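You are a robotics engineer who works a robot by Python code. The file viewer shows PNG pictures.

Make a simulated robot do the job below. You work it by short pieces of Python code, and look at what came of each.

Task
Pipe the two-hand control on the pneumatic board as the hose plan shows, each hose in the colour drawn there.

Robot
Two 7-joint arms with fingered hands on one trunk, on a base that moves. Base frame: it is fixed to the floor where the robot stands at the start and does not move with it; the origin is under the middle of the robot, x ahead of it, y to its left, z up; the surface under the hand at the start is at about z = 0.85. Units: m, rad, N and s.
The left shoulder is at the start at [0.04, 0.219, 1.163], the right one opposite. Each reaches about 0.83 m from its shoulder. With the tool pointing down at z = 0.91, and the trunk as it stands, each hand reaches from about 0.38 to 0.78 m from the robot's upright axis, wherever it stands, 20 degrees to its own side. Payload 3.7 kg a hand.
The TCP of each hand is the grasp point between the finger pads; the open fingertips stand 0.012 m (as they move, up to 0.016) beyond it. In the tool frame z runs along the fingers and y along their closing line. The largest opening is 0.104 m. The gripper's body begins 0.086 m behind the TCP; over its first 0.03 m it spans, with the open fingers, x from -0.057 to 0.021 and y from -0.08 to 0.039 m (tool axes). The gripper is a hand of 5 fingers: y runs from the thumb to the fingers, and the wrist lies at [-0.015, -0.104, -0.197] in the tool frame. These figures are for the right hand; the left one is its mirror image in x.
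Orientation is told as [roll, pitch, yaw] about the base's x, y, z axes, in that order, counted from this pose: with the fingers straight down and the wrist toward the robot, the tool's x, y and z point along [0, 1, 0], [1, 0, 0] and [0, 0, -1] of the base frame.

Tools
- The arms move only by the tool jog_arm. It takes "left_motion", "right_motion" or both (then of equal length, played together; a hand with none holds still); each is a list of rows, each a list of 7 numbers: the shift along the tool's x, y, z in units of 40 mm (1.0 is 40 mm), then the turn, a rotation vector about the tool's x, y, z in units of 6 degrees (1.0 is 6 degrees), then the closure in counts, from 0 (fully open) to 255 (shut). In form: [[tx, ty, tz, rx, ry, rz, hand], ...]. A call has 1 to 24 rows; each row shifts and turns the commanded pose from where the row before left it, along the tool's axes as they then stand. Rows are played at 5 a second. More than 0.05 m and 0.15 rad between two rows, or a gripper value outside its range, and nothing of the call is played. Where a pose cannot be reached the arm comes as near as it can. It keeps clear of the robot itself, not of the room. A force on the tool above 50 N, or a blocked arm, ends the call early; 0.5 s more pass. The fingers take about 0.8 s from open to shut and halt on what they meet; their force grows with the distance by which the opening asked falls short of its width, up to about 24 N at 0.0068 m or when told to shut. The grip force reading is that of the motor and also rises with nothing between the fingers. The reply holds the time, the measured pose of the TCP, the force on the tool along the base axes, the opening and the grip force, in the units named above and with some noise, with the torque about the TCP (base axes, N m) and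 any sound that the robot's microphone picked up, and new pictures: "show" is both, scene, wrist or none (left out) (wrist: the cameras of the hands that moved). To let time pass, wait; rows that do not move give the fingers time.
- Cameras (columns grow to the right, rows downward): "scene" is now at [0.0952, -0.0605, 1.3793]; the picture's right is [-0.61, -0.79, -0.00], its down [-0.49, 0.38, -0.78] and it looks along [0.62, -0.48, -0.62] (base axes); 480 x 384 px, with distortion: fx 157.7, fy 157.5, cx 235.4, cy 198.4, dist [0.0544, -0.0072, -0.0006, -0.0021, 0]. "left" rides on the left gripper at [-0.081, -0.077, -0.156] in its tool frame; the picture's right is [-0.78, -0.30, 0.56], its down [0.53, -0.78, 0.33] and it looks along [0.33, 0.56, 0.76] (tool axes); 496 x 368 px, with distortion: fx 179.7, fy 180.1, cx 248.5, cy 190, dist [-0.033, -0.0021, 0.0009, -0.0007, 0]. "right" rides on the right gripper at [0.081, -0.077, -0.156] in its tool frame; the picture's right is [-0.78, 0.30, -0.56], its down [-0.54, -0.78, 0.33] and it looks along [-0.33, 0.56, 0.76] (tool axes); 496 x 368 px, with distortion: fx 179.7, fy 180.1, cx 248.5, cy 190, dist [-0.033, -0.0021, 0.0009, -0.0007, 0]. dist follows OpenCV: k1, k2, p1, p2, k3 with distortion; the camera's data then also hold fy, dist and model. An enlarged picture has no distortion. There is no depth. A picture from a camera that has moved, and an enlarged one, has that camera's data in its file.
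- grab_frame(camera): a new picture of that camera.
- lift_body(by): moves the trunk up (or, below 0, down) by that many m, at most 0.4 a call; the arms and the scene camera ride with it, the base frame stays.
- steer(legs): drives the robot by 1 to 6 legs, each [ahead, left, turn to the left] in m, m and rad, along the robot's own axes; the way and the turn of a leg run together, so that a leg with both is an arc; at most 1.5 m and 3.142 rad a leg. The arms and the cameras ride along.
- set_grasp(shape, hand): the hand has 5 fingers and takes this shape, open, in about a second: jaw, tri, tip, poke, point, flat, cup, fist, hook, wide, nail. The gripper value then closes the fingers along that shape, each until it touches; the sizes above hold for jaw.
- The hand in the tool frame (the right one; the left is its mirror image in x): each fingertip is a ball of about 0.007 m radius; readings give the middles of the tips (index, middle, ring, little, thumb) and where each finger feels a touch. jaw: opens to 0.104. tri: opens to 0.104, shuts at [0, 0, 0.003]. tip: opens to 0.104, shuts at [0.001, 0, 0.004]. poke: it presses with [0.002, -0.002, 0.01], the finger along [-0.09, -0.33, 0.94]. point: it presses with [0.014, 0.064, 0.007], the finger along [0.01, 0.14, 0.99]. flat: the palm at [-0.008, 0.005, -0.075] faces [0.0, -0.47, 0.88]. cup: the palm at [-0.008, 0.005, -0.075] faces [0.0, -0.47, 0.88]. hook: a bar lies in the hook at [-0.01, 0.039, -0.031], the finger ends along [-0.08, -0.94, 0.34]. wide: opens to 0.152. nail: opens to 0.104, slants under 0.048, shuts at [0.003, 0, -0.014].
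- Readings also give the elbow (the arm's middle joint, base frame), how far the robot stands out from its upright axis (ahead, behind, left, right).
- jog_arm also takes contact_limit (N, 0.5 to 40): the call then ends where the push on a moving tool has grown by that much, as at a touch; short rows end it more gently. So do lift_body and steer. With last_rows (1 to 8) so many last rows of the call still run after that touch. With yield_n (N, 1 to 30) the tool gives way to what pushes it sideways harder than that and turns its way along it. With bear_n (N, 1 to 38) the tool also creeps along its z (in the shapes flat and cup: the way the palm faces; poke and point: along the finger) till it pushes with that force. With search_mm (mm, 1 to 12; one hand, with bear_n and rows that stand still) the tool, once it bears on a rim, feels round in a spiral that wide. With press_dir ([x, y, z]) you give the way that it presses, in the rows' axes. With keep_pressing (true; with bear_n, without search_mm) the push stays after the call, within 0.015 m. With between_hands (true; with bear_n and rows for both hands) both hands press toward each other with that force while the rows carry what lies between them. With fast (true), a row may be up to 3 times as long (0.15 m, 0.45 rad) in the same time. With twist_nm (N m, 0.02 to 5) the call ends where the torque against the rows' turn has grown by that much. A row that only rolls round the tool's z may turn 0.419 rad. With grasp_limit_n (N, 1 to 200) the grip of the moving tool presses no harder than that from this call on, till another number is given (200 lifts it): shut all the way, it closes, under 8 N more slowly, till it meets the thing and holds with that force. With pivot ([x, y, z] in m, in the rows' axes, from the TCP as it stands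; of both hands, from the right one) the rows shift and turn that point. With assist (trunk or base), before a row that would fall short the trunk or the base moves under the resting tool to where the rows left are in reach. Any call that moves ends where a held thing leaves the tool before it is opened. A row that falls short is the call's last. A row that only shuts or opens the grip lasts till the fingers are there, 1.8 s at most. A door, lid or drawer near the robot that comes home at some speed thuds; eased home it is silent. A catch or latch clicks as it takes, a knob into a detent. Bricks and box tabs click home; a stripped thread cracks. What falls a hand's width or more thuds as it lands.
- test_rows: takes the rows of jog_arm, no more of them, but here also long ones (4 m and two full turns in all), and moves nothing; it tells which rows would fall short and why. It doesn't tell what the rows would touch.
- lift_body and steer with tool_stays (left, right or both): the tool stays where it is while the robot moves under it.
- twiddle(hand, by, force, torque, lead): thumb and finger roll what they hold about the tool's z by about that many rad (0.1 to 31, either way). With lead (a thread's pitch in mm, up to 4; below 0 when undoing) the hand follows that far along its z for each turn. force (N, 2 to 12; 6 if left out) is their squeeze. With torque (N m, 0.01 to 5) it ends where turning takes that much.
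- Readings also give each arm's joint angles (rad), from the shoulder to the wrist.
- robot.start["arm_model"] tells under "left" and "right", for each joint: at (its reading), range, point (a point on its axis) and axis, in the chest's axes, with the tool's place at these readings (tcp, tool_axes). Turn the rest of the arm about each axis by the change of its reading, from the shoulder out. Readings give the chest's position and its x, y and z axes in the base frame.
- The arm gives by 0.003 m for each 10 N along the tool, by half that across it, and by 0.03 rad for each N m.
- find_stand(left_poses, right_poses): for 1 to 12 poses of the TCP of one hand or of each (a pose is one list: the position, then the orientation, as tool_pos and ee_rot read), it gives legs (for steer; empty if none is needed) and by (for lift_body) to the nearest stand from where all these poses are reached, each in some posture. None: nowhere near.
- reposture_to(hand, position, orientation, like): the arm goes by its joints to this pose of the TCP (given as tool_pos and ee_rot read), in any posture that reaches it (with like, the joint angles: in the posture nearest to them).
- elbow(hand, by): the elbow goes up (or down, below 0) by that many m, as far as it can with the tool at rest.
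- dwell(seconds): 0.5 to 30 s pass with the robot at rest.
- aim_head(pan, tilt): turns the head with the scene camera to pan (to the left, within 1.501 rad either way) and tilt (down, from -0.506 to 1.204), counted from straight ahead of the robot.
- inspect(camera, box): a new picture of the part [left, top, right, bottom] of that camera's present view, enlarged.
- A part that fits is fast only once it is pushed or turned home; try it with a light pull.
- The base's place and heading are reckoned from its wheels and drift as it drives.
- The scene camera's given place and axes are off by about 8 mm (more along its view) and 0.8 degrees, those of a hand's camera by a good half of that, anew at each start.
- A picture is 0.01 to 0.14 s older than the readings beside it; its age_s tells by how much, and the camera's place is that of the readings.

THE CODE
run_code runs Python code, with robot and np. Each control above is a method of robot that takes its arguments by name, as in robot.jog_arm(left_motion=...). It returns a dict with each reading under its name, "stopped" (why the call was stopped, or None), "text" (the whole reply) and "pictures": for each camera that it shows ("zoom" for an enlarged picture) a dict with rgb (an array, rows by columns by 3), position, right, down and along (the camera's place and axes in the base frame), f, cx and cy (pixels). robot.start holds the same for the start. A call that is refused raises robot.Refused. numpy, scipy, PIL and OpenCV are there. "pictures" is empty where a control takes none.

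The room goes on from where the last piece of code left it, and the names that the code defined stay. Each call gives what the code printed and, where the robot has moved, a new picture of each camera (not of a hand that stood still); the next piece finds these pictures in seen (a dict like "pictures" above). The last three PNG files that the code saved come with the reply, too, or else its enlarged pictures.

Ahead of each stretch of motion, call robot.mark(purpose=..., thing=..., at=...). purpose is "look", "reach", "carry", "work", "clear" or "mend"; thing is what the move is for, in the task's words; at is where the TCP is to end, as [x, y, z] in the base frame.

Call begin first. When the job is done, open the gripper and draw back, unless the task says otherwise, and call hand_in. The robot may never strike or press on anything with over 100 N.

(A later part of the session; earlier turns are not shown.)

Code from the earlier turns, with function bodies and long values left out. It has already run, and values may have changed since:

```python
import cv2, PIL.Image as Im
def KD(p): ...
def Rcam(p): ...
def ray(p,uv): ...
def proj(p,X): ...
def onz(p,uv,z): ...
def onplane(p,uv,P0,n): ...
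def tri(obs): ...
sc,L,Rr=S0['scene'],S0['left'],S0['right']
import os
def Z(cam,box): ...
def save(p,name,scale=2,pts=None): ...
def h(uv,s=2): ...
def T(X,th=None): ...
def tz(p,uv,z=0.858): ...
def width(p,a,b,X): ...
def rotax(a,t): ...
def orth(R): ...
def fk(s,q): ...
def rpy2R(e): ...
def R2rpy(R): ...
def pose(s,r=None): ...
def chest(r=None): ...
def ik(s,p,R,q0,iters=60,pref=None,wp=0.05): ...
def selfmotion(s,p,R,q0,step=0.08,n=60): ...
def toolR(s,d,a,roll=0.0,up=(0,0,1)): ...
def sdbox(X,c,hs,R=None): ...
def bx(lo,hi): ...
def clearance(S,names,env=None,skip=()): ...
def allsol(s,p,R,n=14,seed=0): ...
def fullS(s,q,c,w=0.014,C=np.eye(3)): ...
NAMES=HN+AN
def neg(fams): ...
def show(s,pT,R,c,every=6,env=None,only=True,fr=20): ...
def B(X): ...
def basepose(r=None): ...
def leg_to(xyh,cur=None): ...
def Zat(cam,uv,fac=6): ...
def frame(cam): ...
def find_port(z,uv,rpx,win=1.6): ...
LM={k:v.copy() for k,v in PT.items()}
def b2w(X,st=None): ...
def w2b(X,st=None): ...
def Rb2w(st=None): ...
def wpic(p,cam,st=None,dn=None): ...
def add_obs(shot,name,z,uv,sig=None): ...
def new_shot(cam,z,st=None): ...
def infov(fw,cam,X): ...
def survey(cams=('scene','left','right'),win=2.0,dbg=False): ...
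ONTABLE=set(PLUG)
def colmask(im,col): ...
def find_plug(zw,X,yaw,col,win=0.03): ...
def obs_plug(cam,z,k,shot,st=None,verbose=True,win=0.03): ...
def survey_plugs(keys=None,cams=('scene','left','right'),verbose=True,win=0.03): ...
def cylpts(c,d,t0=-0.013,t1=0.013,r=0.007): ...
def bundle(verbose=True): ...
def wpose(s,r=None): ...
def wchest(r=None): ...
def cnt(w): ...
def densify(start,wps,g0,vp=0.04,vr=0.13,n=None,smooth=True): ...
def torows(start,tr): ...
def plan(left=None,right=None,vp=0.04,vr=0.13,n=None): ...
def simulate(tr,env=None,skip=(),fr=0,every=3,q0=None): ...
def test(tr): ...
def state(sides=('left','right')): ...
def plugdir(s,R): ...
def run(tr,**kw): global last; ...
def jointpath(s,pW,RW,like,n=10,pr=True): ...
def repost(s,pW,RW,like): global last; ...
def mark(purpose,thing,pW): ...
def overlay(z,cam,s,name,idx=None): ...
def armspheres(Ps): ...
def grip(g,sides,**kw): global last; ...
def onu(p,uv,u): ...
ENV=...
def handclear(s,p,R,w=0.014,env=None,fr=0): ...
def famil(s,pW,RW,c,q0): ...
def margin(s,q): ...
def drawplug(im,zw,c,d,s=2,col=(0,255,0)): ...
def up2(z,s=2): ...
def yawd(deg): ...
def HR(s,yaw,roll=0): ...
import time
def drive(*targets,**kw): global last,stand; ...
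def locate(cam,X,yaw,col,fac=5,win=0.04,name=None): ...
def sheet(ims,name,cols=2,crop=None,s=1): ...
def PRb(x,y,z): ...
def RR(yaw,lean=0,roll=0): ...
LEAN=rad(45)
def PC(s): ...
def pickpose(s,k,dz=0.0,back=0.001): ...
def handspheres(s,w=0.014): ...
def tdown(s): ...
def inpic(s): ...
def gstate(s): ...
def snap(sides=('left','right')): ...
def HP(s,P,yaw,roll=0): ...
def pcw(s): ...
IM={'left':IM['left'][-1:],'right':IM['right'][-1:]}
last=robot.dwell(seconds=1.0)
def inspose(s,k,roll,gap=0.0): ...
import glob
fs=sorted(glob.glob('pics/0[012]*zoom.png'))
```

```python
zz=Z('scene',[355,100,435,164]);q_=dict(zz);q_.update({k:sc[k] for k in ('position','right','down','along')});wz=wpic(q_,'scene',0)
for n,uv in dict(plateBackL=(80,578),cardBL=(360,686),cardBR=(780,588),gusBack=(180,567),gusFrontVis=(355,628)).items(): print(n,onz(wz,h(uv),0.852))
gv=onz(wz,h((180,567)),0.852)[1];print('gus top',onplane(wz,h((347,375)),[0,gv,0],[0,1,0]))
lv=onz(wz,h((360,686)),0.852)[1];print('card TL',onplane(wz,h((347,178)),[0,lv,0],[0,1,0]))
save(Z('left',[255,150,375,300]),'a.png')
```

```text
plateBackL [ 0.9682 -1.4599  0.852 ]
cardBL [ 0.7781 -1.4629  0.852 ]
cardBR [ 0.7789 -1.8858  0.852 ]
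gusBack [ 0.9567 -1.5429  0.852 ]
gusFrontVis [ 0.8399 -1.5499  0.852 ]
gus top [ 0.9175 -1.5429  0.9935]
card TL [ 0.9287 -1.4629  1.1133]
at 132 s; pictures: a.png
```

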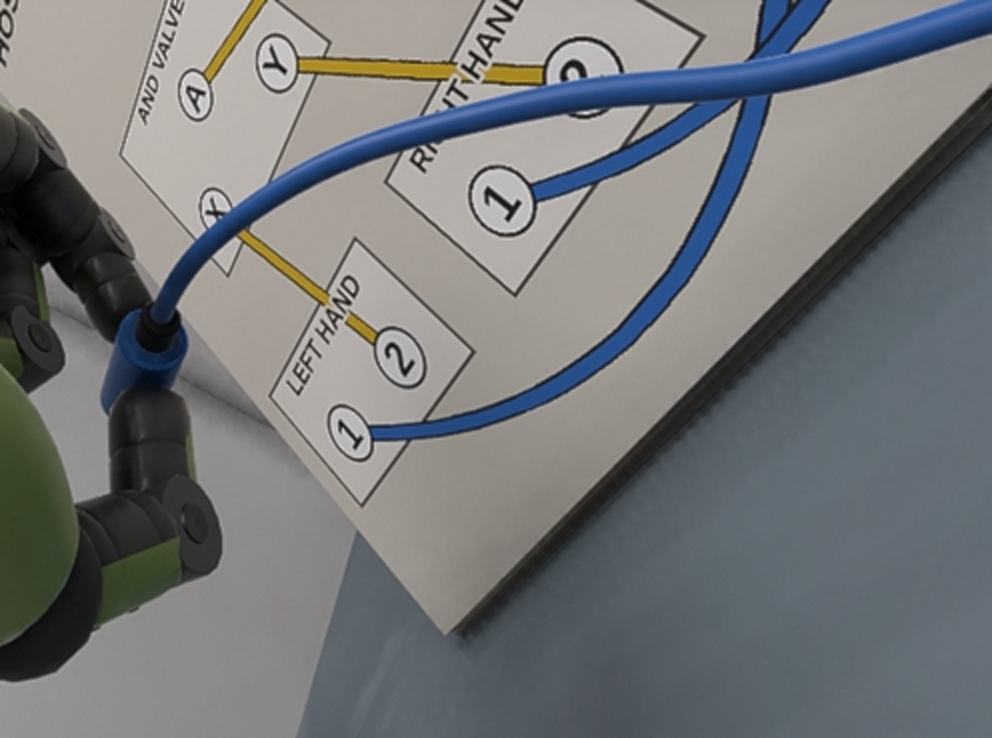

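```python
def setplan(du=0.0,dv=0.0):
    o=np.array([du,dv,0]);pb=np.array([0.537,-0.008,0.85])+o;pt=np.array([0.687,-0.008,1.116])+o;pe=(pt-pb)/np.linalg.norm(pt-pb)
    ENV['plan']=((pb+pt)/2,np.array([np.linalg.norm(pt-pb)/2,0.211,0.003]),np.array([pe,[0,1,0],np.cross(pe,[0,1,0])]).T)
    ENV['pfoot']=bx(np.array([0.537,-0.219,0.84])+o,np.array([0.729,0.203,0.853])+o)
    a_=np.array([0.716,-0.008,0.85])+o;b_=np.array([0.657,-0.008,1.06])+o;e=(b_-a_)/np.linalg.norm(b_-a_);n_=np.cross(e,[0,1,0])
    ENV['gus']=((a_+b_)/2+n_*0.012,np.array([np.linalg.norm(b_-a_)/2,0.13,0.012]),np.array([e,[0,1,0],n_]).T)
    ENV['gus2']=bx(np.array([0.6,-0.138,0.85])+o,np.array([0.68,0.122,0.96])+o)
setplan()
for ub,vb in [(0.25,-0.28)]:
    c=np.array([ub,vb,1.222]);print('stand',ub,vb)
    for s,k,ro,q0 in [('right','P4',35,[0.8,0.3,-1,1.4,2,-0.4,-1.6]),('right','P4',55,[0.8,0.3,-1,1.4,-1,-0.4,1.6]),('left','gP',-45,[1.5,0.5,-1.4,1.1,1.2,-1.0,-0.5]),('left','gP',-60,[1.5,0.5,-1.4,1.1,1.2,-1.0,-0.5])]:
        print(k,ro,handclear(s,*inspose(s,k,ro,0.006),fr=20),handclear(s,*inspose(s,k,ro,-0.013)))
        f=famil(s,*inspose(s,k,ro,-0.003),c,q0)
        for q in f[::5]:
            S,Ps=fullS(s,q,c);print('  ',k,np.round(q,2),'el',np.round(Ps[3],2),clearance(S[25:],NAMES[25:]))
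tr=plan(left=[HP('left',[0.51,0.13,1.06],45,35)],right=[HP('right',[0.51,-0.25,1.06],-45,40)],n=9)
simulate(tr)
tr2=plan(left=[HP('left',[0.51,0.13,1.06],45,35),HP('left',[0.54,0.18,1.32],0,10)],right=[HP('right',[0.51,-0.25,1.06],-45,40),HP('right',[0.54,-0.11,1.32],0,35)],n=20)
simulate(tr2)
```

```text
stand 0.25 -0.28
P4 35 (0.0471, 'plan', 'cam') (0.005, 'sup', 'lDIP')
   P4 [ 1.7   0.02 -2.5   1.31  2.13  0.71 -0.66] el [ 0.61 -0.49  1.25] (0.1, 'plan', 'fore')
   P4 [ 1.51  0.2  -2.12  1.31  1.98  0.46 -0.89] el [ 0.6  -0.54  1.19] (0.1084, 'plan', 'fore')
   P4 [ 1.28  0.28 -1.73  1.31  1.95  0.22 -1.19] el [ 0.59 -0.57  1.13] (0.1125, 'plan', 'fore')
   P4 [ 1.15  0.29 -1.52  1.31  2.21  0.09 -1.63] el [ 0.57 -0.57  1.1 ] (0.113, 'plan', 'fore')
   P4 [ 1.1   0.28 -1.45  1.31  2.6   0.06 -2.07] el [ 0.57 -0.57  1.09] (0.113, 'plan', 'fore')
P4 55 (0.057, 'plan', 'cam') (0.0084, 'sup', 'rPIP')
   P4 [ 1.52  0.04 -2.47  1.18 -1.15 -1.    2.7 ] el [ 0.61 -0.5   1.19] (0.1192, 'plan', 'fore')
   P4 [ 1.35  0.19 -2.08  1.18 -1.45 -0.77  2.61] el [ 0.59 -0.54  1.14] (0.1151, 'table', 'fore')
   P4 [ 1.14  0.25 -1.7   1.18 -1.79 -0.54  2.63] el [ 0.57 -0.56  1.09] (0.1072, 'table', 'fore')
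   P4 [ 0.97  0.25 -1.39  1.18 -2.2  -0.37  2.8 ] el [ 0.55 -0.56  1.05] (0.1009, 'table', 'fore')
gP -45 (0.0149, 'plan', 'cam') (0.0038, 'gauge', 'lDIP')
   gP [ 0.83 -0.35 -0.38  1.32 -0.21 -1.66 -1.65] el [ 0.52 -0.18  1.04] (0.008, 'plan', 'fore')
   gP [ 0.96 -0.14 -0.69  1.32  0.15 -1.67 -1.38] el [ 0.55 -0.12  1.06] (-0.0101, 'plan', 'fore')
   gP [ 1.15  0.02 -1.02  1.32  0.49 -1.58 -1.13] el [ 0.58 -0.07  1.1 ] (-0.0033, 'plan', 'fore')
   gP [ 1.38  0.11 -1.38  1.32  0.8  -1.42 -0.92] el [ 0.6  -0.04  1.17] (0.0203, 'plan', 'fore')
   gP [ 1.63  0.11 -1.76  1.32  1.09 -1.2  -0.76] el [ 0.61 -0.04  1.24] (0.0487, 'plan', 'fore')
   gP [ 1.87  0.02 -2.12  1.32  1.38 -0.95 -0.65] el [ 0.6  -0.07  1.3 ] (0.0686, 'plan', 'fore')
   gP [ 2.06 -0.15 -2.46  1.32  1.7  -0.68 -0.64] el [ 0.57 -0.12  1.35] (0.0784, 'plan', 'fore')
gP -60 (0.0396, 'plan', 'cam') (0.0073, 'gauge', 'rDIP')
   gP [ 0.91 -0.35 -0.54  1.17 -0.28 -1.71 -1.64] el [ 0.53 -0.18  1.05] (0.0159, 'plan', 'fore')
   gP [ 1.05 -0.18 -0.86  1.17  0.1  -1.73 -1.4 ] el [ 0.56 -0.13  1.08] (-0.0011, 'plan', 'fore')
   gP [ 1.24 -0.06 -1.2   1.17  0.47 -1.67 -1.17] el [ 0.59 -0.1   1.13] (0.0012, 'plan', 'fore')
   gP [ 1.46 -0.02 -1.55  1.17  0.83 -1.52 -0.97] el [ 0.6  -0.08  1.19] (0.0256, 'plan', 'fore')
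   gP [ 1.69 -0.05 -1.91  1.17  1.16 -1.31 -0.84] el [ 0.6  -0.09  1.25] (0.0535, 'plan', 'fore')
   gP [ 1.89 -0.17 -2.26  1.17  1.5  -1.07 -0.77] el [ 0.59 -0.13  1.31] (0.0784, 'plan', 'fore')
  left 0 [ 1.25  0.7  -2.06  2.07 -0.5  -1.85  1.5 ] el [0.28 0.31 1.13] e 0.0 (0.0828, 'plan', 'itip')
  left 3 [ 1.42  0.88 -2.12  2.21 -0.49 -1.56  1.44] el [0.25 0.35 1.18] e 0.0 (0.0955, 'plan', 'itip')
  left 6 [ 1.63  1.08 -2.15  2.28 -0.43 -1.15  1.37] el [0.2  0.39 1.22] e 0.0 (0.1079, 'gus', 'mPIP')
  left 8 [ 1.71  1.15 -2.16  2.28 -0.39 -0.98  1.33] el [0.18 0.4  1.23] e 0.0 (0.1094, 'gus', 'mPIP')
left worst (0.0828, 'plan', 'itip', 0)
  right 0 [ 1.05  0.75 -1.82  2.07 -0.61 -1.79  1.36] el [ 0.25 -0.52  1.1 ] e 0.0 (0.0915, 'table', 'tIP')
  right 3 [ 1.16  0.83 -1.83  2.19 -0.57 -1.59  1.29] el [ 0.25 -0.54  1.13] e 0.0 (0.1138, 'plan', 'itip')
  right 6 [ 1.3   0.92 -1.82  2.27 -0.47 -1.33  1.24] el [ 0.24 -0.56  1.16] e 0.0 (0.1151, 'plan', 'itip')
  right 8 [ 1.35  0.95 -1.81  2.28 -0.41 -1.21  1.22] el [ 0.24 -0.56  1.18] e 0.0 (0.1174, 'plan', 'itip')
right worst (0.0915, 'table', 'tIP', 0)
  left 0 [ 1.25  0.7  -2.06  2.07 -0.5  -1.85  1.5 ] el [0.28 0.31 1.13] e 0.0 (0.0829, 'plan', 'itip')
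  left 3 [ 1.43  0.89 -2.12  2.22 -0.49 -1.54  1.44] el [0.25 0.36 1.18] e 0.0 (0.0964, 'plan', 'itip')
  left 6 [ 1.65  1.11 -2.15  2.28 -0.42 -1.09  1.36] el [0.2  0.4  1.22] e 0.0 (0.1082, 'gus', 'mPIP')
  left 9 [ 1.97  1.27 -2.19  2.26 -0.12 -0.62  1.07] el [0.14 0.42 1.25] e 0.0 (0.1228, 'gus', 'itip')
  left 12 [ 2.54  1.23 -2.55  2.11  0.65 -0.21  0.4 ] el [0.12 0.42 1.31] e 0.0 (0.1498, 'wall', 'elbow')
  left 15 [ 2.56  1.19 -2.35  1.85  2.26 -0.45 -1.21] el [0.12 0.41 1.32] e 0.0 (0.1554, 'wall', 'elbow')
  left 18 [ 2.47  1.07 -2.13  1.52  2.53 -0.87 -1.52] el [0.15 0.39 1.35] e 0.0 (0.1743, 'wall', 'elbow')
  left 19 [ 2.46  1.05 -2.11  1.47  2.56 -0.92 -1.55] el [0.16 0.39 1.35] e 0.0 (0.1782, 'wall', 'elbow')
left worst (0.0829, 'plan', 'itip', 0)
  right 0 [ 1.05  0.75 -1.83  2.07 -0.61 -1.79  1.35] el [ 0.25 -0.52  1.1 ] e 0.0 (0.0924, 'table', 'tIP')
  right 3 [ 1.18  0.84 -1.83  2.21 -0.55 -1.55  1.29] el [ 0.25 -0.54  1.13] e 0.0 (0.1135, 'plan', 'itip')
  right 6 [ 1.34  0.94 -1.81  2.28 -0.42 -1.23  1.23] el [ 0.24 -0.56  1.17] e 0.0 (0.1169, 'plan', 'itip')
  right 9 [ 1.54  0.97 -1.76  2.29 -0.19 -0.98  1.12] el [ 0.24 -0.57  1.21] e 0.0 (0.1395, 'plan', 'itip')
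  right 12 [ 1.76  0.95 -1.74  2.22  0.09 -0.7   1.  ] el [ 0.24 -0.56  1.26] e 0.0 (0.166, 'plan', 'itip')
  right 15 [ 2.01  0.87 -1.82  2.06  0.42 -0.4   0.85] el [ 0.25 -0.55  1.31] e 0.0 (0.1947, 'plan', 'ttip')
  right 18 [ 2.33  0.7  -2.08  1.83  0.72 -0.02  0.77] el [ 0.24 -0.51  1.39] e 0.0 (0.2302, 'plan', 'tIP')
  right 19 [ 2.37  0.66 -2.13  1.8   0.74  0.04  0.79] el [ 0.23 -0.5   1.4 ] e 0.0 (0.2352, 'plan', 'tIP')
right worst (0.0924, 'table', 'tIP', 0)
at 132 s; pictures: none, as the robot has not moved
```

```python
def simseq(s,segs,q=None,start=None,c=None,C=None,env=None,verbose=True,w=0.014):
    """segs: list of waypoint lists, or ('drive',du,dv)"""
    q=np.array(last[s+'_joint angles'] if q is None else q);p0=wpose(s) if start is None else start
    c0,C0=wchest();c=c0 if c is None else c;C=C0 if C is None else C
    for sg in segs:
        if sg[0]=='drive':
            d=np.array([sg[1],sg[2],0]);c=c+d;p0=(p0[0]+d,p0[1]);S,Ps=fullS(s,q,c,w,C);print('  drive ->',np.round(c,2),clearance(S,NAMES,env));continue
        n=densify(p0,sg,255.);t=densify(p0,sg,255.,n=max(n,3));worst=(9,);worstA=(9,);m6=9;mg=9;dq=0;em=0
        for p,R,g in t:
            q2,e=ik(s,C.T@(p-c),C.T@R,q);dq=max(dq,np.abs(q2-q).max());q=q2;S,Ps=fullS(s,q,c,w,C);cl=clearance(S[:20],NAMES[:20],env);ca=clearance(S[20:],NAMES[20:],env)
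            worst=min(worst,cl);worstA=min(worstA,ca);m6=min(m6,abs(q[5]));mg=min(mg,margin(s,q));em=max(em,e)
        p0=(p,R)
        if verbose: print(f'  {s} n{len(t)}',np.round(q,2),'el',np.round(Ps[3],2),'min|q6| %.2f lim %.2f dq %.2f e %.3f'%(m6,mg,dq,em),worst,worstA)
    return q
def IP(s,k,roll,gap=0.0,off=(0,0,0)):
    p,R=inspose(s,k,roll,gap);return (p+np.array(off),R)
for ro in (15,22,58):
    print('right roll',ro)
    simseq('right',[[HP('right',[0.51,-0.25,1.06],-45,(45+ro)/2 if ro>45 else ro),HP('right',[0.54,-0.11,1.32],0,ro)],('drive',0.25,-0.18),[IP('right','P4',ro,0.02,(0,-0.04,0.15)),IP('right','P4',ro,0.02,(0,-0.03,0.0)),IP('right','P4',ro,0.006)]])
print('left')
simseq('left',[[HP('left',[0.51,0.13,1.06],45,15),HP('left',[0.54,0.18,1.32],0,-10)],('drive',0.25,-0.18),[HP('left',[0.80,-0.03,1.28],0,-15)],[HP('left',[0.81,-0.25,1.22],0,-55),IP('left','gP',-55,0.02,(0,0,0.05)),IP('left','gP',-55,0.006)]])
```

```text
right roll 15
  right n16 [ 2.03  0.64 -1.51  1.67  1.69 -0.71 -0.53] el [ 0.28 -0.49  1.34] min|q6| 0.68 lim 0.23 dq 0.24 e 0.000 (0.0887, 'table', 'tIP') (0.0988, 'table', 'cam')
  drive -> [ 0.25 -0.28  1.22] (0.1298, 'board', 'ttip')
  right n12 [ 1.33  0.25 -1.63  1.4   0.56 -0.35  0.03] el [ 0.59 -0.56  1.15] min|q6| 0.35 lim 0.66 dq 0.14 e 0.000 (0.0249, 'sup', 'lDIP') (0.0324, 'plan', 'cam')
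right roll 22
  right n15 [ 2.11  0.68 -1.68  1.72  1.77 -0.49 -0.49] el [ 0.27 -0.5   1.36] min|q6| 0.46 lim 0.23 dq 0.32 e 0.000 (0.0897, 'table', 'tIP') (0.0998, 'table', 'cam')
  drive -> [ 0.25 -0.28  1.22] (0.1296, 'board', 'ttip')
  right n12 [ 1.25  0.28 -1.57  1.4   0.39 -0.26  0.18] el [ 0.59 -0.57  1.12] min|q6| 0.26 lim 0.68 dq 0.24 e 0.000 (0.0246, 'sup', 'lDIP') (0.0382, 'plan', 'cam')
right roll 58
  right n14 [ 1.75  0.81 -1.52  1.89 -0.36 -0.16  1.68] el [ 0.27 -0.53  1.27] min|q6| 0.16 lim 0.23 dq 0.15 e 0.000 (0.0904, 'table', 'tIP') (0.0996, 'table', 'cam')
  drive -> [ 0.25 -0.28  1.22] (0.126, 'board', 'lDIP')
  right n12 [ 0.53 -0.03 -0.53  1.21 -1.07  0.44  0.99] el [ 0.47 -0.48  0.96] min|q6| 0.02 lim 0.37 dq 0.19 e 0.000 (0.0253, 'sup', 'lPIP') (0.0369, 'table', 'elbow')
left
  left n15 [ 2.52  0.93 -2.12  1.47  2.3  -1.05 -1.48] el [0.17 0.36 1.38] min|q6| 0.55 lim 0.17 dq 0.45 e 0.000 (0.0811, 'plan', 'itip') (0.0984, 'table', 'cam')
  drive -> [ 0.25 -0.28  1.22] (0.0949, 'cyl', 'itip')
  left n3 [ 2.49  0.87 -2.18  1.57  2.2  -0.94 -1.4 ] el [0.43 0.17 1.39] min|q6| 0.94 lim 0.39 dq 0.04 e 0.000 (0.0721, 'cyl', 'rPIP') (0.1504, 'cyl', 'flange')
  left n13 [ 2.07 -0.26 -2.51  1.28  1.76 -0.79 -0.7 ] el [ 0.56 -0.15  1.35] min|q6| 0.79 lim 0.06 dq 0.16 e 0.000 (0.0231, 'gauge', 'lDIP') (0.0313, 'plan', 'cam')
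at 132 s; pictures: none, as the robot has not moved
```

```python
mark('carry','blue hose',LM['P4']-[0.013,0,0])
IM={'left':IM['left'][-1:],'right':IM['right'][-1:]}
run(plan(left=[HP('left',[0.52,0.12,1.06],45,15)],right=[HP('right',[0.52,-0.24,1.06],-45,15)],n=10),grasp_limit_n=12);snap()
if not last['stopped']:
    last=robot.dwell(seconds=1.0);snap()
sheet(IM['left']+IM['right'],'a.png',3,(135,50,365,320),1.5)
```

```text
135.6 left gf 5.7 w 0.0068 tips [-0.0029, 0.0076, -0.0134] [-0.0016, -0.0154, -0.0133] touch [[-0.0021, 0.0032, -0.0102], None, None, None, [-0.0011, -0.0101, -0.011]]
135.6 right gf 5.6 w 0.0082 tips [0.004, 0.0095, -0.0124] [0.0031, -0.0143, -0.0146] touch [[0.0038, 0.0058, -0.0131], None, None, None, [0.0031, -0.0084, -0.0133]]
136.6 left gf 5.5 w 0.0068 tips [-0.0029, 0.0076, -0.0134] [-0.0016, -0.0154, -0.0133] touch [[-0.0017, 0.0038, -0.0096], None, None, None, [-0.0022, -0.0105, -0.0112]]
136.6 right gf 4.8 w 0.0082 tips [0.004, 0.0095, -0.0124] [0.0031, -0.0143, -0.0146] touch [[0.004, 0.0059, -0.0128], None, None, None, [0.0027, -0.0076, -0.0138]]
at 137 s; pictures: scene, right, left, a.png
```

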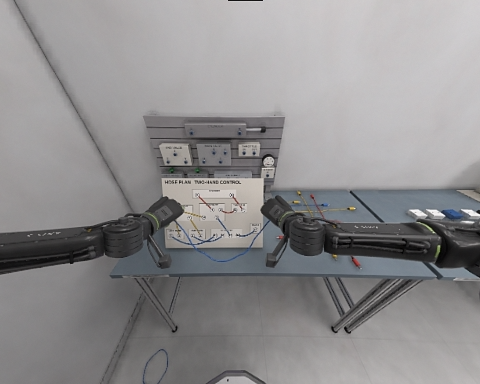

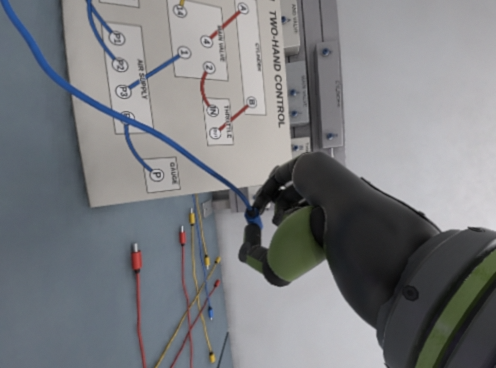

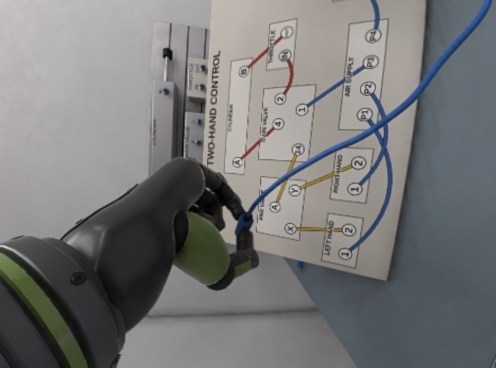

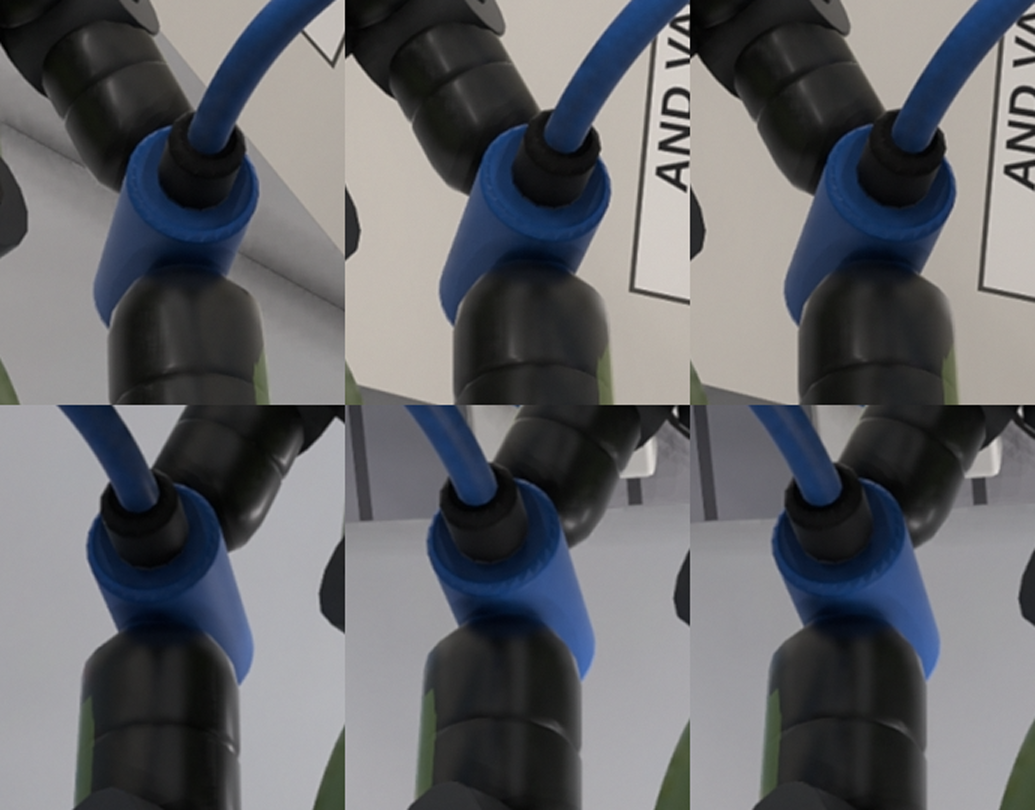

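```python
IM={'left':IM['left'][-1:],'right':IM['right'][-1:]}
for k in ('Al','Ar'): ONTABLE.discard(k)
run(plan(left=[HP('left',[0.55,0.17,1.33],0,-10)],right=[HP('right',[0.55,-0.13,1.33],0,15)],n=11));snap()
if not last['stopped']:
    sc1=frame('scene')
    drive((0.25,-0.28,0.0));snap();state()
sheet(IM['left']+IM['right'],'a.png',3,(135,50,365,320),1.5)
```

```text
140.0 left gf 5.5 w 0.0071 tips [-0.0045, 0.0087, -0.0126] [-0.0023, -0.0149, -0.0142] touch [[-0.0009, 0.0034, -0.0102], None, None, None, [-0.0031, -0.0105, -0.0118]]
140.0 right gf 5.8 w 0.0081 tips [0.0032, 0.0102, -0.0137] [0.0031, -0.0143, -0.0146] touch [[0.0026, 0.0044, -0.0127], None, None, None, [0.0036, -0.0078, -0.013]]
legs [[ 0.246 -0.179 -0.006]]
at [ 0.2502 -0.2838  1.2238] 0.007363519658138197 None
142.6 left gf 4.9 w 0.0071 tips [-0.0045, 0.0087, -0.0126] [-0.0023, -0.0149, -0.0142] touch [[-0.0006, 0.0035, -0.0096], None, None, None, [-0.0027, -0.0101, -0.0117]]
142.6 right gf 5.8 w 0.0081 tips [0.0032, 0.0102, -0.0137] [0.0031, -0.0143, -0.0146] touch [[0.0025, 0.005, -0.0133], None, None, None, [0.0042, -0.0085, -0.0132]]
left p [ 0.808  -0.0091  1.3198] d [ 1.     -0.0003 -0.0053] F [ 0.7 -0.6  0.2] w 0.0071 gf 4.9 
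   q [ 2.34  0.93 -1.85  1.42  2.15 -1.15 -1.4 ] el [0.437 0.182 1.362] (0.1811, 'cyl', 'flange')
right p [ 0.8105 -0.3064  1.3183] d [ 1.      0.0026 -0.0052] F [-0.1  0.2 -0.7] w 0.0081 gf 5.8 
   q [ 2.    0.65 -1.46  1.62  1.74 -0.76 -0.62] el [ 0.533 -0.674  1.336] (0.1912, 'board', 'flange')
t 142.6 chest [ 0.2502 -0.2838  1.2238] stopped None {'left_touch': [[-0.0006, 0.0035, -0.0096], None, None, None, [-0.0027, -0.0101, -0.0117]], 'right_touch': [[0.0025, 0.005, -0.0133], None, None, None, [0.0042, -0.0085, -0.0132]]}
at 143 s; pictures: scene, right, left, a.png
```

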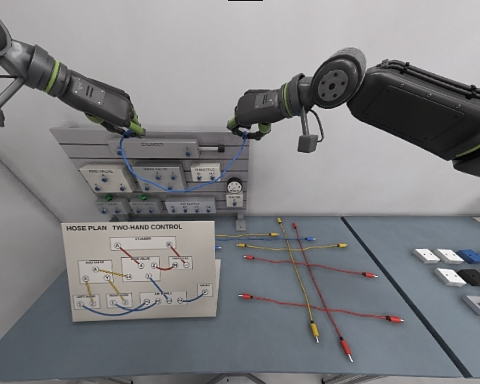

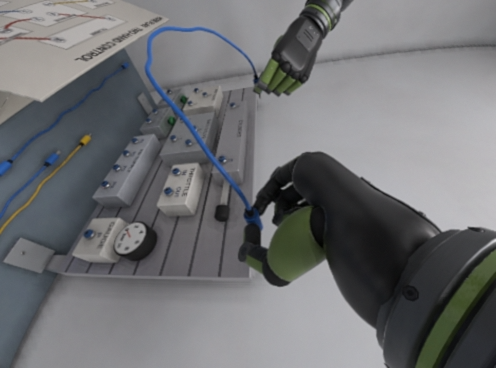

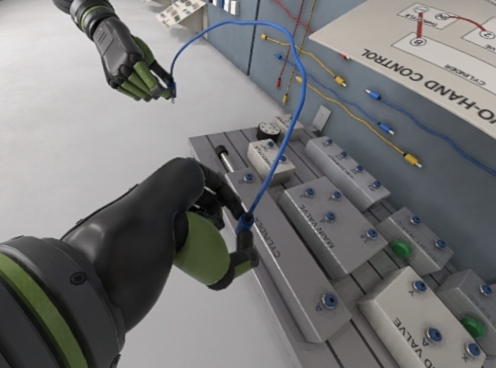

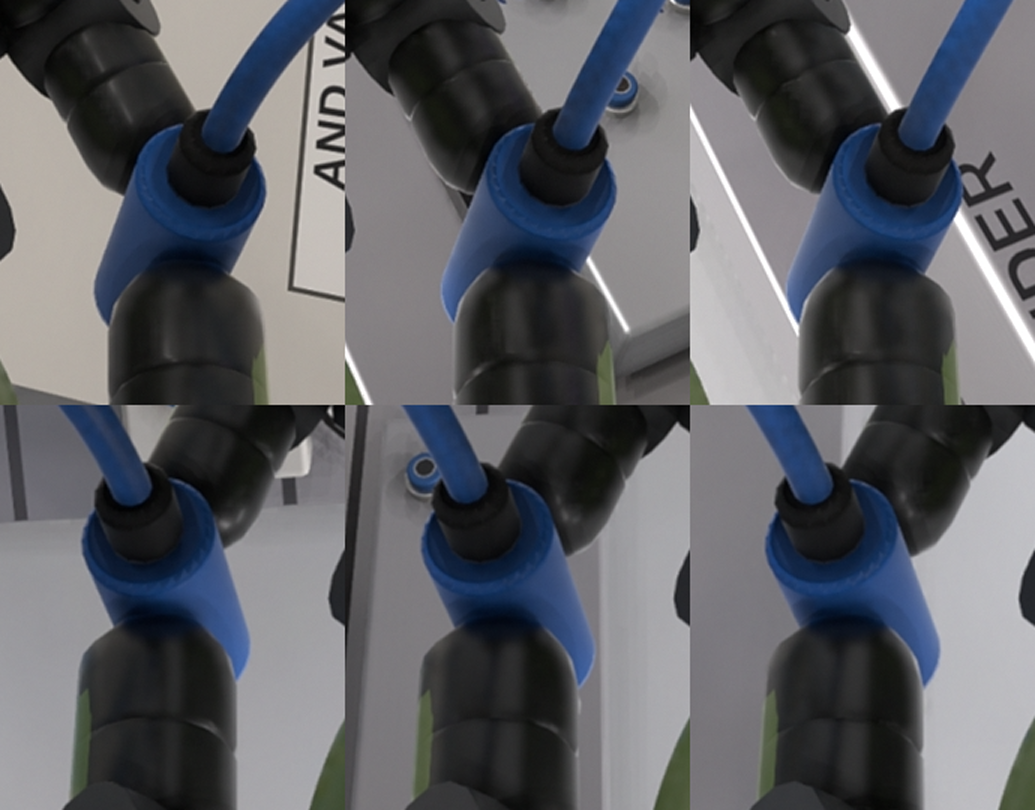

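```python
def dnom(s): return np.array([(-1 if s=='right' else 1)*np.cos(LEAN),0,np.sin(LEAN)])
def other(s): return 'left' if s=='right' else 'right'
def plugpics(s,cams=None):
    P=pcw(s);out={}
    for cam in (cams or (s,other(s),'scene')):
        fw=wpic(frame(cam),cam);uv=infov(fw,cam,P)
        if uv is not None: out[cam]=Zat(cam,uv,6)
    return out
PP={s:plugpics(s) for s in ('right','left')}
survey(win=3.0);bundle()
HOLD={s:(PC(s)+0.001*dnom(s),dnom(s)) for s in ('left','right')}
def showhold(s,pp,name,hold=None,r=None,extra=None):
    p,R=wpose(s,r);c_,d_=hold or HOLD[s];tiles=[]
    for cam,z in pp.items():
        zw=wpic(z,cam);X=p+R@c_;uv=proj(zw,X+R@d_*0.004);sc_=z['f']/((X-zw['position'])@zw['along']);half=0.032*sc_;k=200/half
        q=dict(zw);q.update(f=z['f']*k,cx=(z['cx']-uv[0])*k+200,cy=(z['cy']-uv[1])*k+200);q.pop('fy',None)
        im=cv2.warpAffine(z['rgb'],np.array([[k,0,200-k*uv[0]],[0,k,200-k*uv[1]]]),(400,400),flags=cv2.INTER_CUBIC);im=np.clip(im.astype(float)*1.3,0,255).astype(np.uint8)
        im=drawplug(im,q,X,R@d_,1)
        if extra is not None:
            for E in np.atleast_2d(extra): cv2.drawMarker(im,tuple(int(round(v)) for v in proj(q,E)),(255,0,255),cv2.MARKER_CROSS,9,1)
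        tiles.append(im)
    if name: Im.fromarray(np.hstack(tiles)).save(name)
    return tiles
showhold('right',PP['right'],'a.png');showhold('left',PP['left'],'b.png');
```

```text
scene 18 ['aA', 'aX', 'aY', 'm14', 'L1', 'L2', 'R1', 'R2', 'm4', 'm2', 'tI', 'P1', 'P2', 'P3', 'P4', 'cB', 'tO', 'gP']
left 17 ['cB', 'tO', 'm2', 'm1', 'P3', 'P4', 'cA', 'm4', 'm14', 'P1', 'P2', 'R2', 'aY', 'aA', 'aX', 'R1', 'L2']
right 10 ['gP', 'P3', 'P4', 'm1', 'tI', 'P1', 'P2', 'R2', 'tO', 'm2']
n 248 rms mm 0.47951299979854906 chi 0.346365087892426 UP [np.float64(0.8752578414631697)] ZT [np.float64(0.8572618231897956)] stand [-0.0009  0.0113  0.2983]
scene [ 0.0031  0.0027  0.0077  0.0023  0.0006 -0.0046]
left [ 0.0019  0.0035  0.0031  0.0035 -0.0012  0.0029]
right [-0.0063 -0.0028  0.0063 -0.0011  0.0002  0.0055]
worst [('Br', 7, np.float64(0.7)), ('tO', 0, np.float64(1.9)), ('Bl', 1, np.float64(2.1)), ('P1', 2, np.float64(2.1)), ('Hn', 4, np.float64(0.6))] dn [0.0015 0.0019 0.0011 0.0003 0.0003 0.0004]
at 143 s; pictures: a.png, b.png
```

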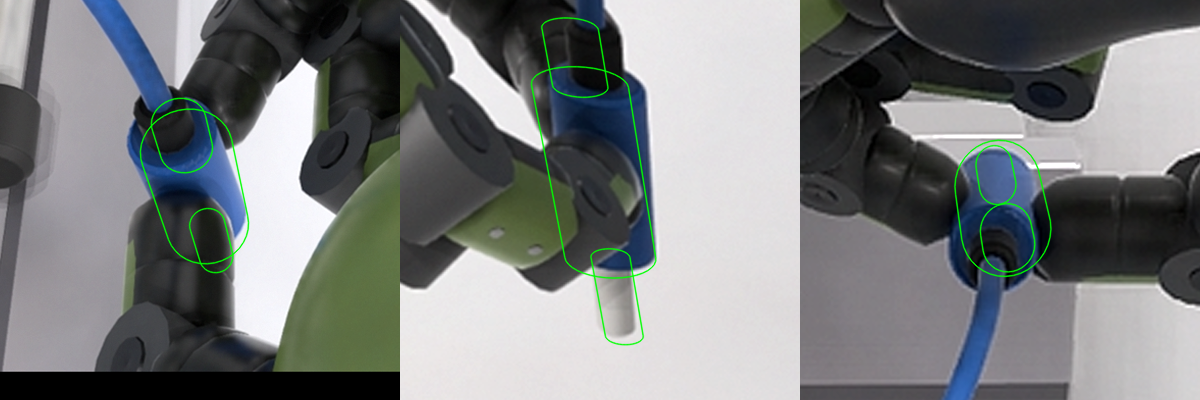

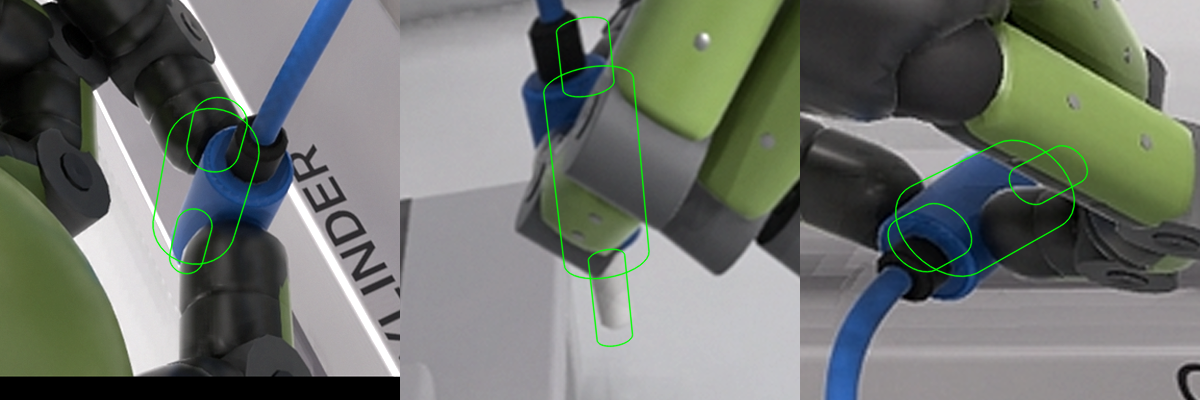

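```python
def colsoft(im,col):
    im=im.astype(float)+1;r,g,b=im[...,0],im[...,1],im[...,2]
    if col=='b': v=np.minimum((b-r)/(b+12)/0.36,(b-g)/(b+12)/0.17)
    elif col=='r': v=np.minimum((r-g)/(r+12)/0.32,(r-b)/(r+12)/0.28)
    else: v=np.minimum(np.minimum((r-b)/(r+12)/0.33,(g-b)/(r+12)/0.2),1+(r-g*1.0)/(r+12)*12)
    return v
_a2=np.linspace(0,2*np.pi,48,endpoint=False);_N2=np.c_[np.cos(_a2),np.sin(_a2)]
def pin(zw,X):
    Y=(X-zw['position'])@np.array([zw['right'],zw['down'],zw['along']]).T;return np.c_[Y[:,0]/Y[:,2]*zw['f']+zw['cx'],Y[:,1]/Y[:,2]*zw['f']+zw['cy']]
def partpts(c,d,prof):
    e1=np.cross(d,[0.1,0.2,1]);e1/=np.linalg.norm(e1);e2=np.cross(d,e1);ring=np.outer(_N2[:,0],e1)+np.outer(_N2[:,1],e2)
    return np.vstack([c+t*d+r_*ring for t,r_ in prof])
PROF={'body':[(-0.013,0.0063),(-0.0123,0.007),(0.0123,0.007),(0.013,0.0063)],'rel':[(-0.013,0.0039),(-0.019,0.0039),(-0.021,0.0028)]}
def edgepts(z,col,uv,rad_px):
    k=2;v=cv2.GaussianBlur(cv2.resize(colsoft(z['rgb'],col).clip(-0.5,2.2),None,fx=k,fy=k,interpolation=cv2.INTER_CUBIC),(0,0),1.2)
    m=(v>1).astype(np.uint8);cs,_=cv2.findContours(m,cv2.RETR_LIST,cv2.CHAIN_APPROX_NONE);ms=cv2.GaussianBlur(m.astype(float),(0,0),3.5);gy,gx=np.gradient(ms)
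    P=[c[::3,0] for c in cs if len(c)>25]
    if not P: return np.zeros((0,2)),np.zeros((0,2))
    P=np.vstack(P);n=-np.c_[gx[P[:,1],P[:,0]],gy[P[:,1],P[:,0]]];n/=np.linalg.norm(n,axis=1)[:,None]+1e-9;Q=(P+0.5*n+.5)/k-.5
    H,W=z['rgb'].shape[:2];ok=(np.linalg.norm(Q-uv,axis=1)<rad_px)&(Q[:,0]>2)&(Q[:,1]>2)&(Q[:,0]<W-3)&(Q[:,1]<H-3);return Q[ok],n[ok]
_a3=np.linspace(0,2*np.pi,180,endpoint=False);_N3=np.c_[np.cos(_a3),np.sin(_a3)]
def hullsd(uv,Q):
    hp=cv2.convexHull(uv.astype(np.float32),returnPoints=False)[:,0];V=uv[hp];E=np.roll(V,-1,0)-V;ln=np.linalg.norm(E,axis=1);ok=ln>1e-4;N=np.c_[E[:,1],-E[:,0]][ok]/ln[ok,None];V=V[ok]
    if np.mean(np.sum((V-V.mean(0))*N,1))<0: N=-N
    D=Q@N.T-np.sum(V*N,1);i=D.argmax(1);return D[np.arange(len(Q)),i],N[i]
def fitplug(views,c0,d0,col,sigc=0.004,sigd=0.2,own=None,verbose=True):
    """views: list of (cam, world picture); world-frame fit"""
    e1=np.cross(d0,[0.1,0.2,1]);e1/=np.linalg.norm(e1);e2=np.cross(d0,e1);data=[]
    for cam,zw in views:
        sc_=zw['f']/((c0-zw['position'])@zw['along']);Q,n=edgepts(zw,col,pin(zw,c0[None])[0],0.022*sc_);data.append((zw,Q,n,sc_,0.0002 if cam==own else 0.0006))
    def unpack(x): d=d0+x[3]*e1+x[4]*e2;return c0+x[:3],d/np.linalg.norm(d)
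    def dists(x):
        c,d=unpack(x);out=[]
        for i,(zw,Q,n,sc_,sg) in enumerate(data):
            if len(Q)==0: out.append(None);continue
            Qs=Q-x[5+2*i:7+2*i]*sc_;db,nb=hullsd(pin(zw,partpts(c,d,PROF['body'])),Qs);dr,nr=hullsd(pin(zw,partpts(c,d,PROF['rel'])),Qs)
            out.append((db/sc_,(nb*n).sum(1),dr/sc_,-(nr*n).sum(1)))
        return out
    x=np.zeros(5+2*len(data));pri=np.r_[[sigc]*3,[sigd]*2,np.repeat([d_[4] for d_ in data],2)]
    for cw in [0.006,0.005,0.004,0.003,0.003,0.002,0.002,0.0015,0.001,0.001,0.0007,0.0007,0.0006,0.0006]:
        D=dists(x);sel=[];W=[]
        for (zw,Q,n,sc_,sg),o in zip(data,D):
            if o is None: sel.append(None);continue
            db,cb,dr,cr=o;behind=(unpack(x)[0]-zw['position'])@unpack(x)[1]>0
            eb=np.where(cb>0.88,np.abs(db),9);er=np.where((cr>0.85)&(db<cw*0.5)&behind,np.abs(dr),9);ur=er<eb;e=np.minimum(eb,er)
            w=np.clip(1-(e/cw)**2,0,1)**2*np.where((~ur)&(db<0)&(cw>0.0012),0.5,1);sel.append(ur);W.append(np.sqrt(w*1.5/sc_/0.002)/max(0.00012,0.7/sc_,cw*0.1))
        def res(x_): return np.concatenate([np.where(u,o[2],o[0]) for u,o in zip(sel,dists(x_)) if o is not None])*np.concatenate(W)
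        r0=res(x);J=np.array([(res(x+np.eye(len(x))[j]*(1e-3 if j in(3,4) else 2e-5))-r0)/(1e-3 if j in(3,4) else 2e-5) for j in range(len(x))]).T
        Hh=J.T@J+np.diag(1/pri**2);x=x-np.linalg.solve(Hh,J.T@r0+x/pri**2)
    c,d=unpack(x);sd=np.sqrt(np.diag(np.linalg.inv(Hh)))
    if verbose: print('  fit sd mm',np.round(sd[:3]*1e3,2),'deg',np.round(np.degrees(sd[3:5]),1),'offs',np.round(x[5:]*1e3,1),'inl',[int((w>0).sum()) for w in W],[len(d_[1]) for d_ in data])
    return c,d
HCOL={'left':'b','right':'b'}
def fithold(s,pp,name=None,extra=None,**kw):
    p,R=wpose(s);c_,d_=HOLD[s]
    c,d=fitplug([(cam,wpic(z,cam)) for cam,z in pp.items()],p+R@c_,R@d_,HCOL[s],own=s,**kw)
    HOLD[s]=(R.T@(c-p),R.T@d);dn=dnom(s);upv=np.array([-dn[2]*(1 if s=='right' else -1),0,-abs(dn[0])]);c_,d_=HOLD[s];e=c_-PC(s)
    print(s,'hold: along %.1f up %.1f y %.1f mm; pitch up %.1f, toward fingers %.1f deg'%(e@dn*1e3,e@upv*1e3,e[1]*1e3,np.degrees(np.arcsin(d_@upv)),np.degrees(np.arcsin(d_[1]))),'tip',c+0.026*d,'dir',d)
    if name: showhold(s,pp,name,extra=extra)
    return c,d
t0=time.time();fithold('right',PP['right'],'a.png');fithold('left',PP['left'],'b.png');print(time.time()-t0)
```

```text
fit sd mm [0.36 0.26 0.19] deg [0.4 0.2] offs [-0.  -0.  -0.7 -0.3  0.5  0.5] inl [212, 86, 70] [359, 187, 154]
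right hold: along -0.1 up -1.7 y 0.9 mm; pitch up 5.5, toward fingers -3.9 deg tip [ 0.8232 -0.3071  1.3264] dir [ 0.9934 -0.0907  0.0705]
  fit sd mm [0.33 0.23 0.21] deg [0.5 0.3] offs [-0.   0.   0.4 -0.4 -0.   0.5] inl [165, 30, 58] [371, 74, 131]
left hold: along 0.2 up -3.2 y -3.6 mm; pitch up 6.9, toward fingers 0.3 deg tip [ 0.822  -0.0028  1.3284] dir [ 0.9933 -0.0307  0.1113]
3.0656864643096924
at 143 s; pictures: a.png, b.png
```

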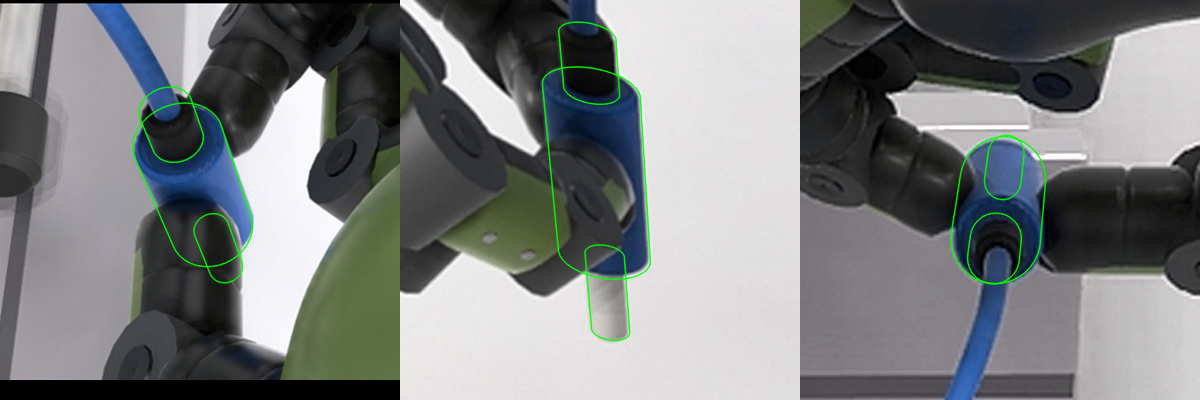

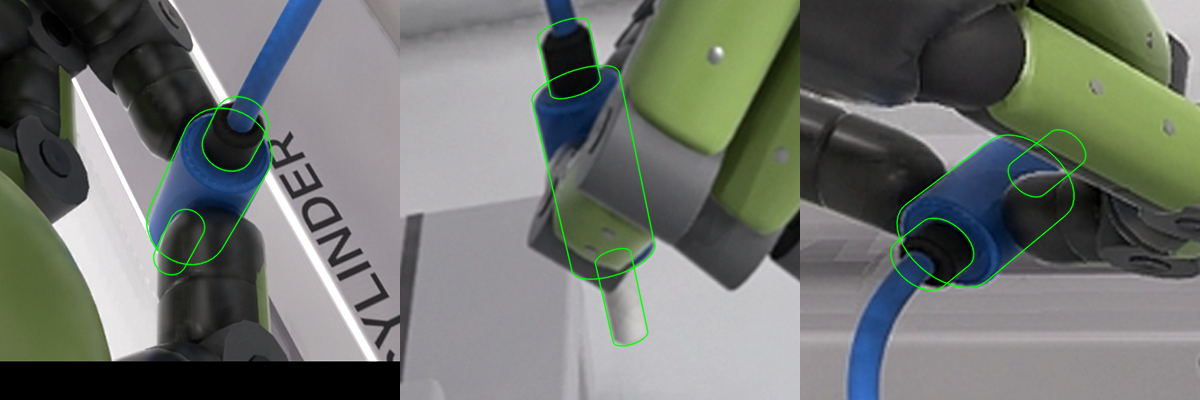

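```python
for s,n in (('right','a.png'),('left','b.png')):
    cam=other(s);fw=wpic(frame(cam),cam);p,R=wpose(s);z=Zat(cam,proj(fw,p+R@np.array([-0.025 if s=='right' else 0.025,0.02,-0.04])),4)
    overlay(z,cam,s,n,range(9,16))
z=Zat('scene',(250,118),6);overlay(z,'scene','right','c.png',range(9,16))
print(last['right_fingertips'],last['left_fingertips'])
```

```text
[[0.0032, 0.0102, -0.0137], [-0.0074, -0.0016, -0.0578], [-0.025, -0.0038, -0.0648], [-0.0372, -0.0052, -0.0689], [0.0031, -0.0143, -0.0146]] [[-0.0045, 0.0087, -0.0126], [0.0083, -0.0027, -0.0583], [0.025, -0.0042, -0.065], [0.037, -0.0053, -0.0701], [-0.0023, -0.0149, -0.0142]]
at 143 s; pictures: a.png, b.png, c.png
```

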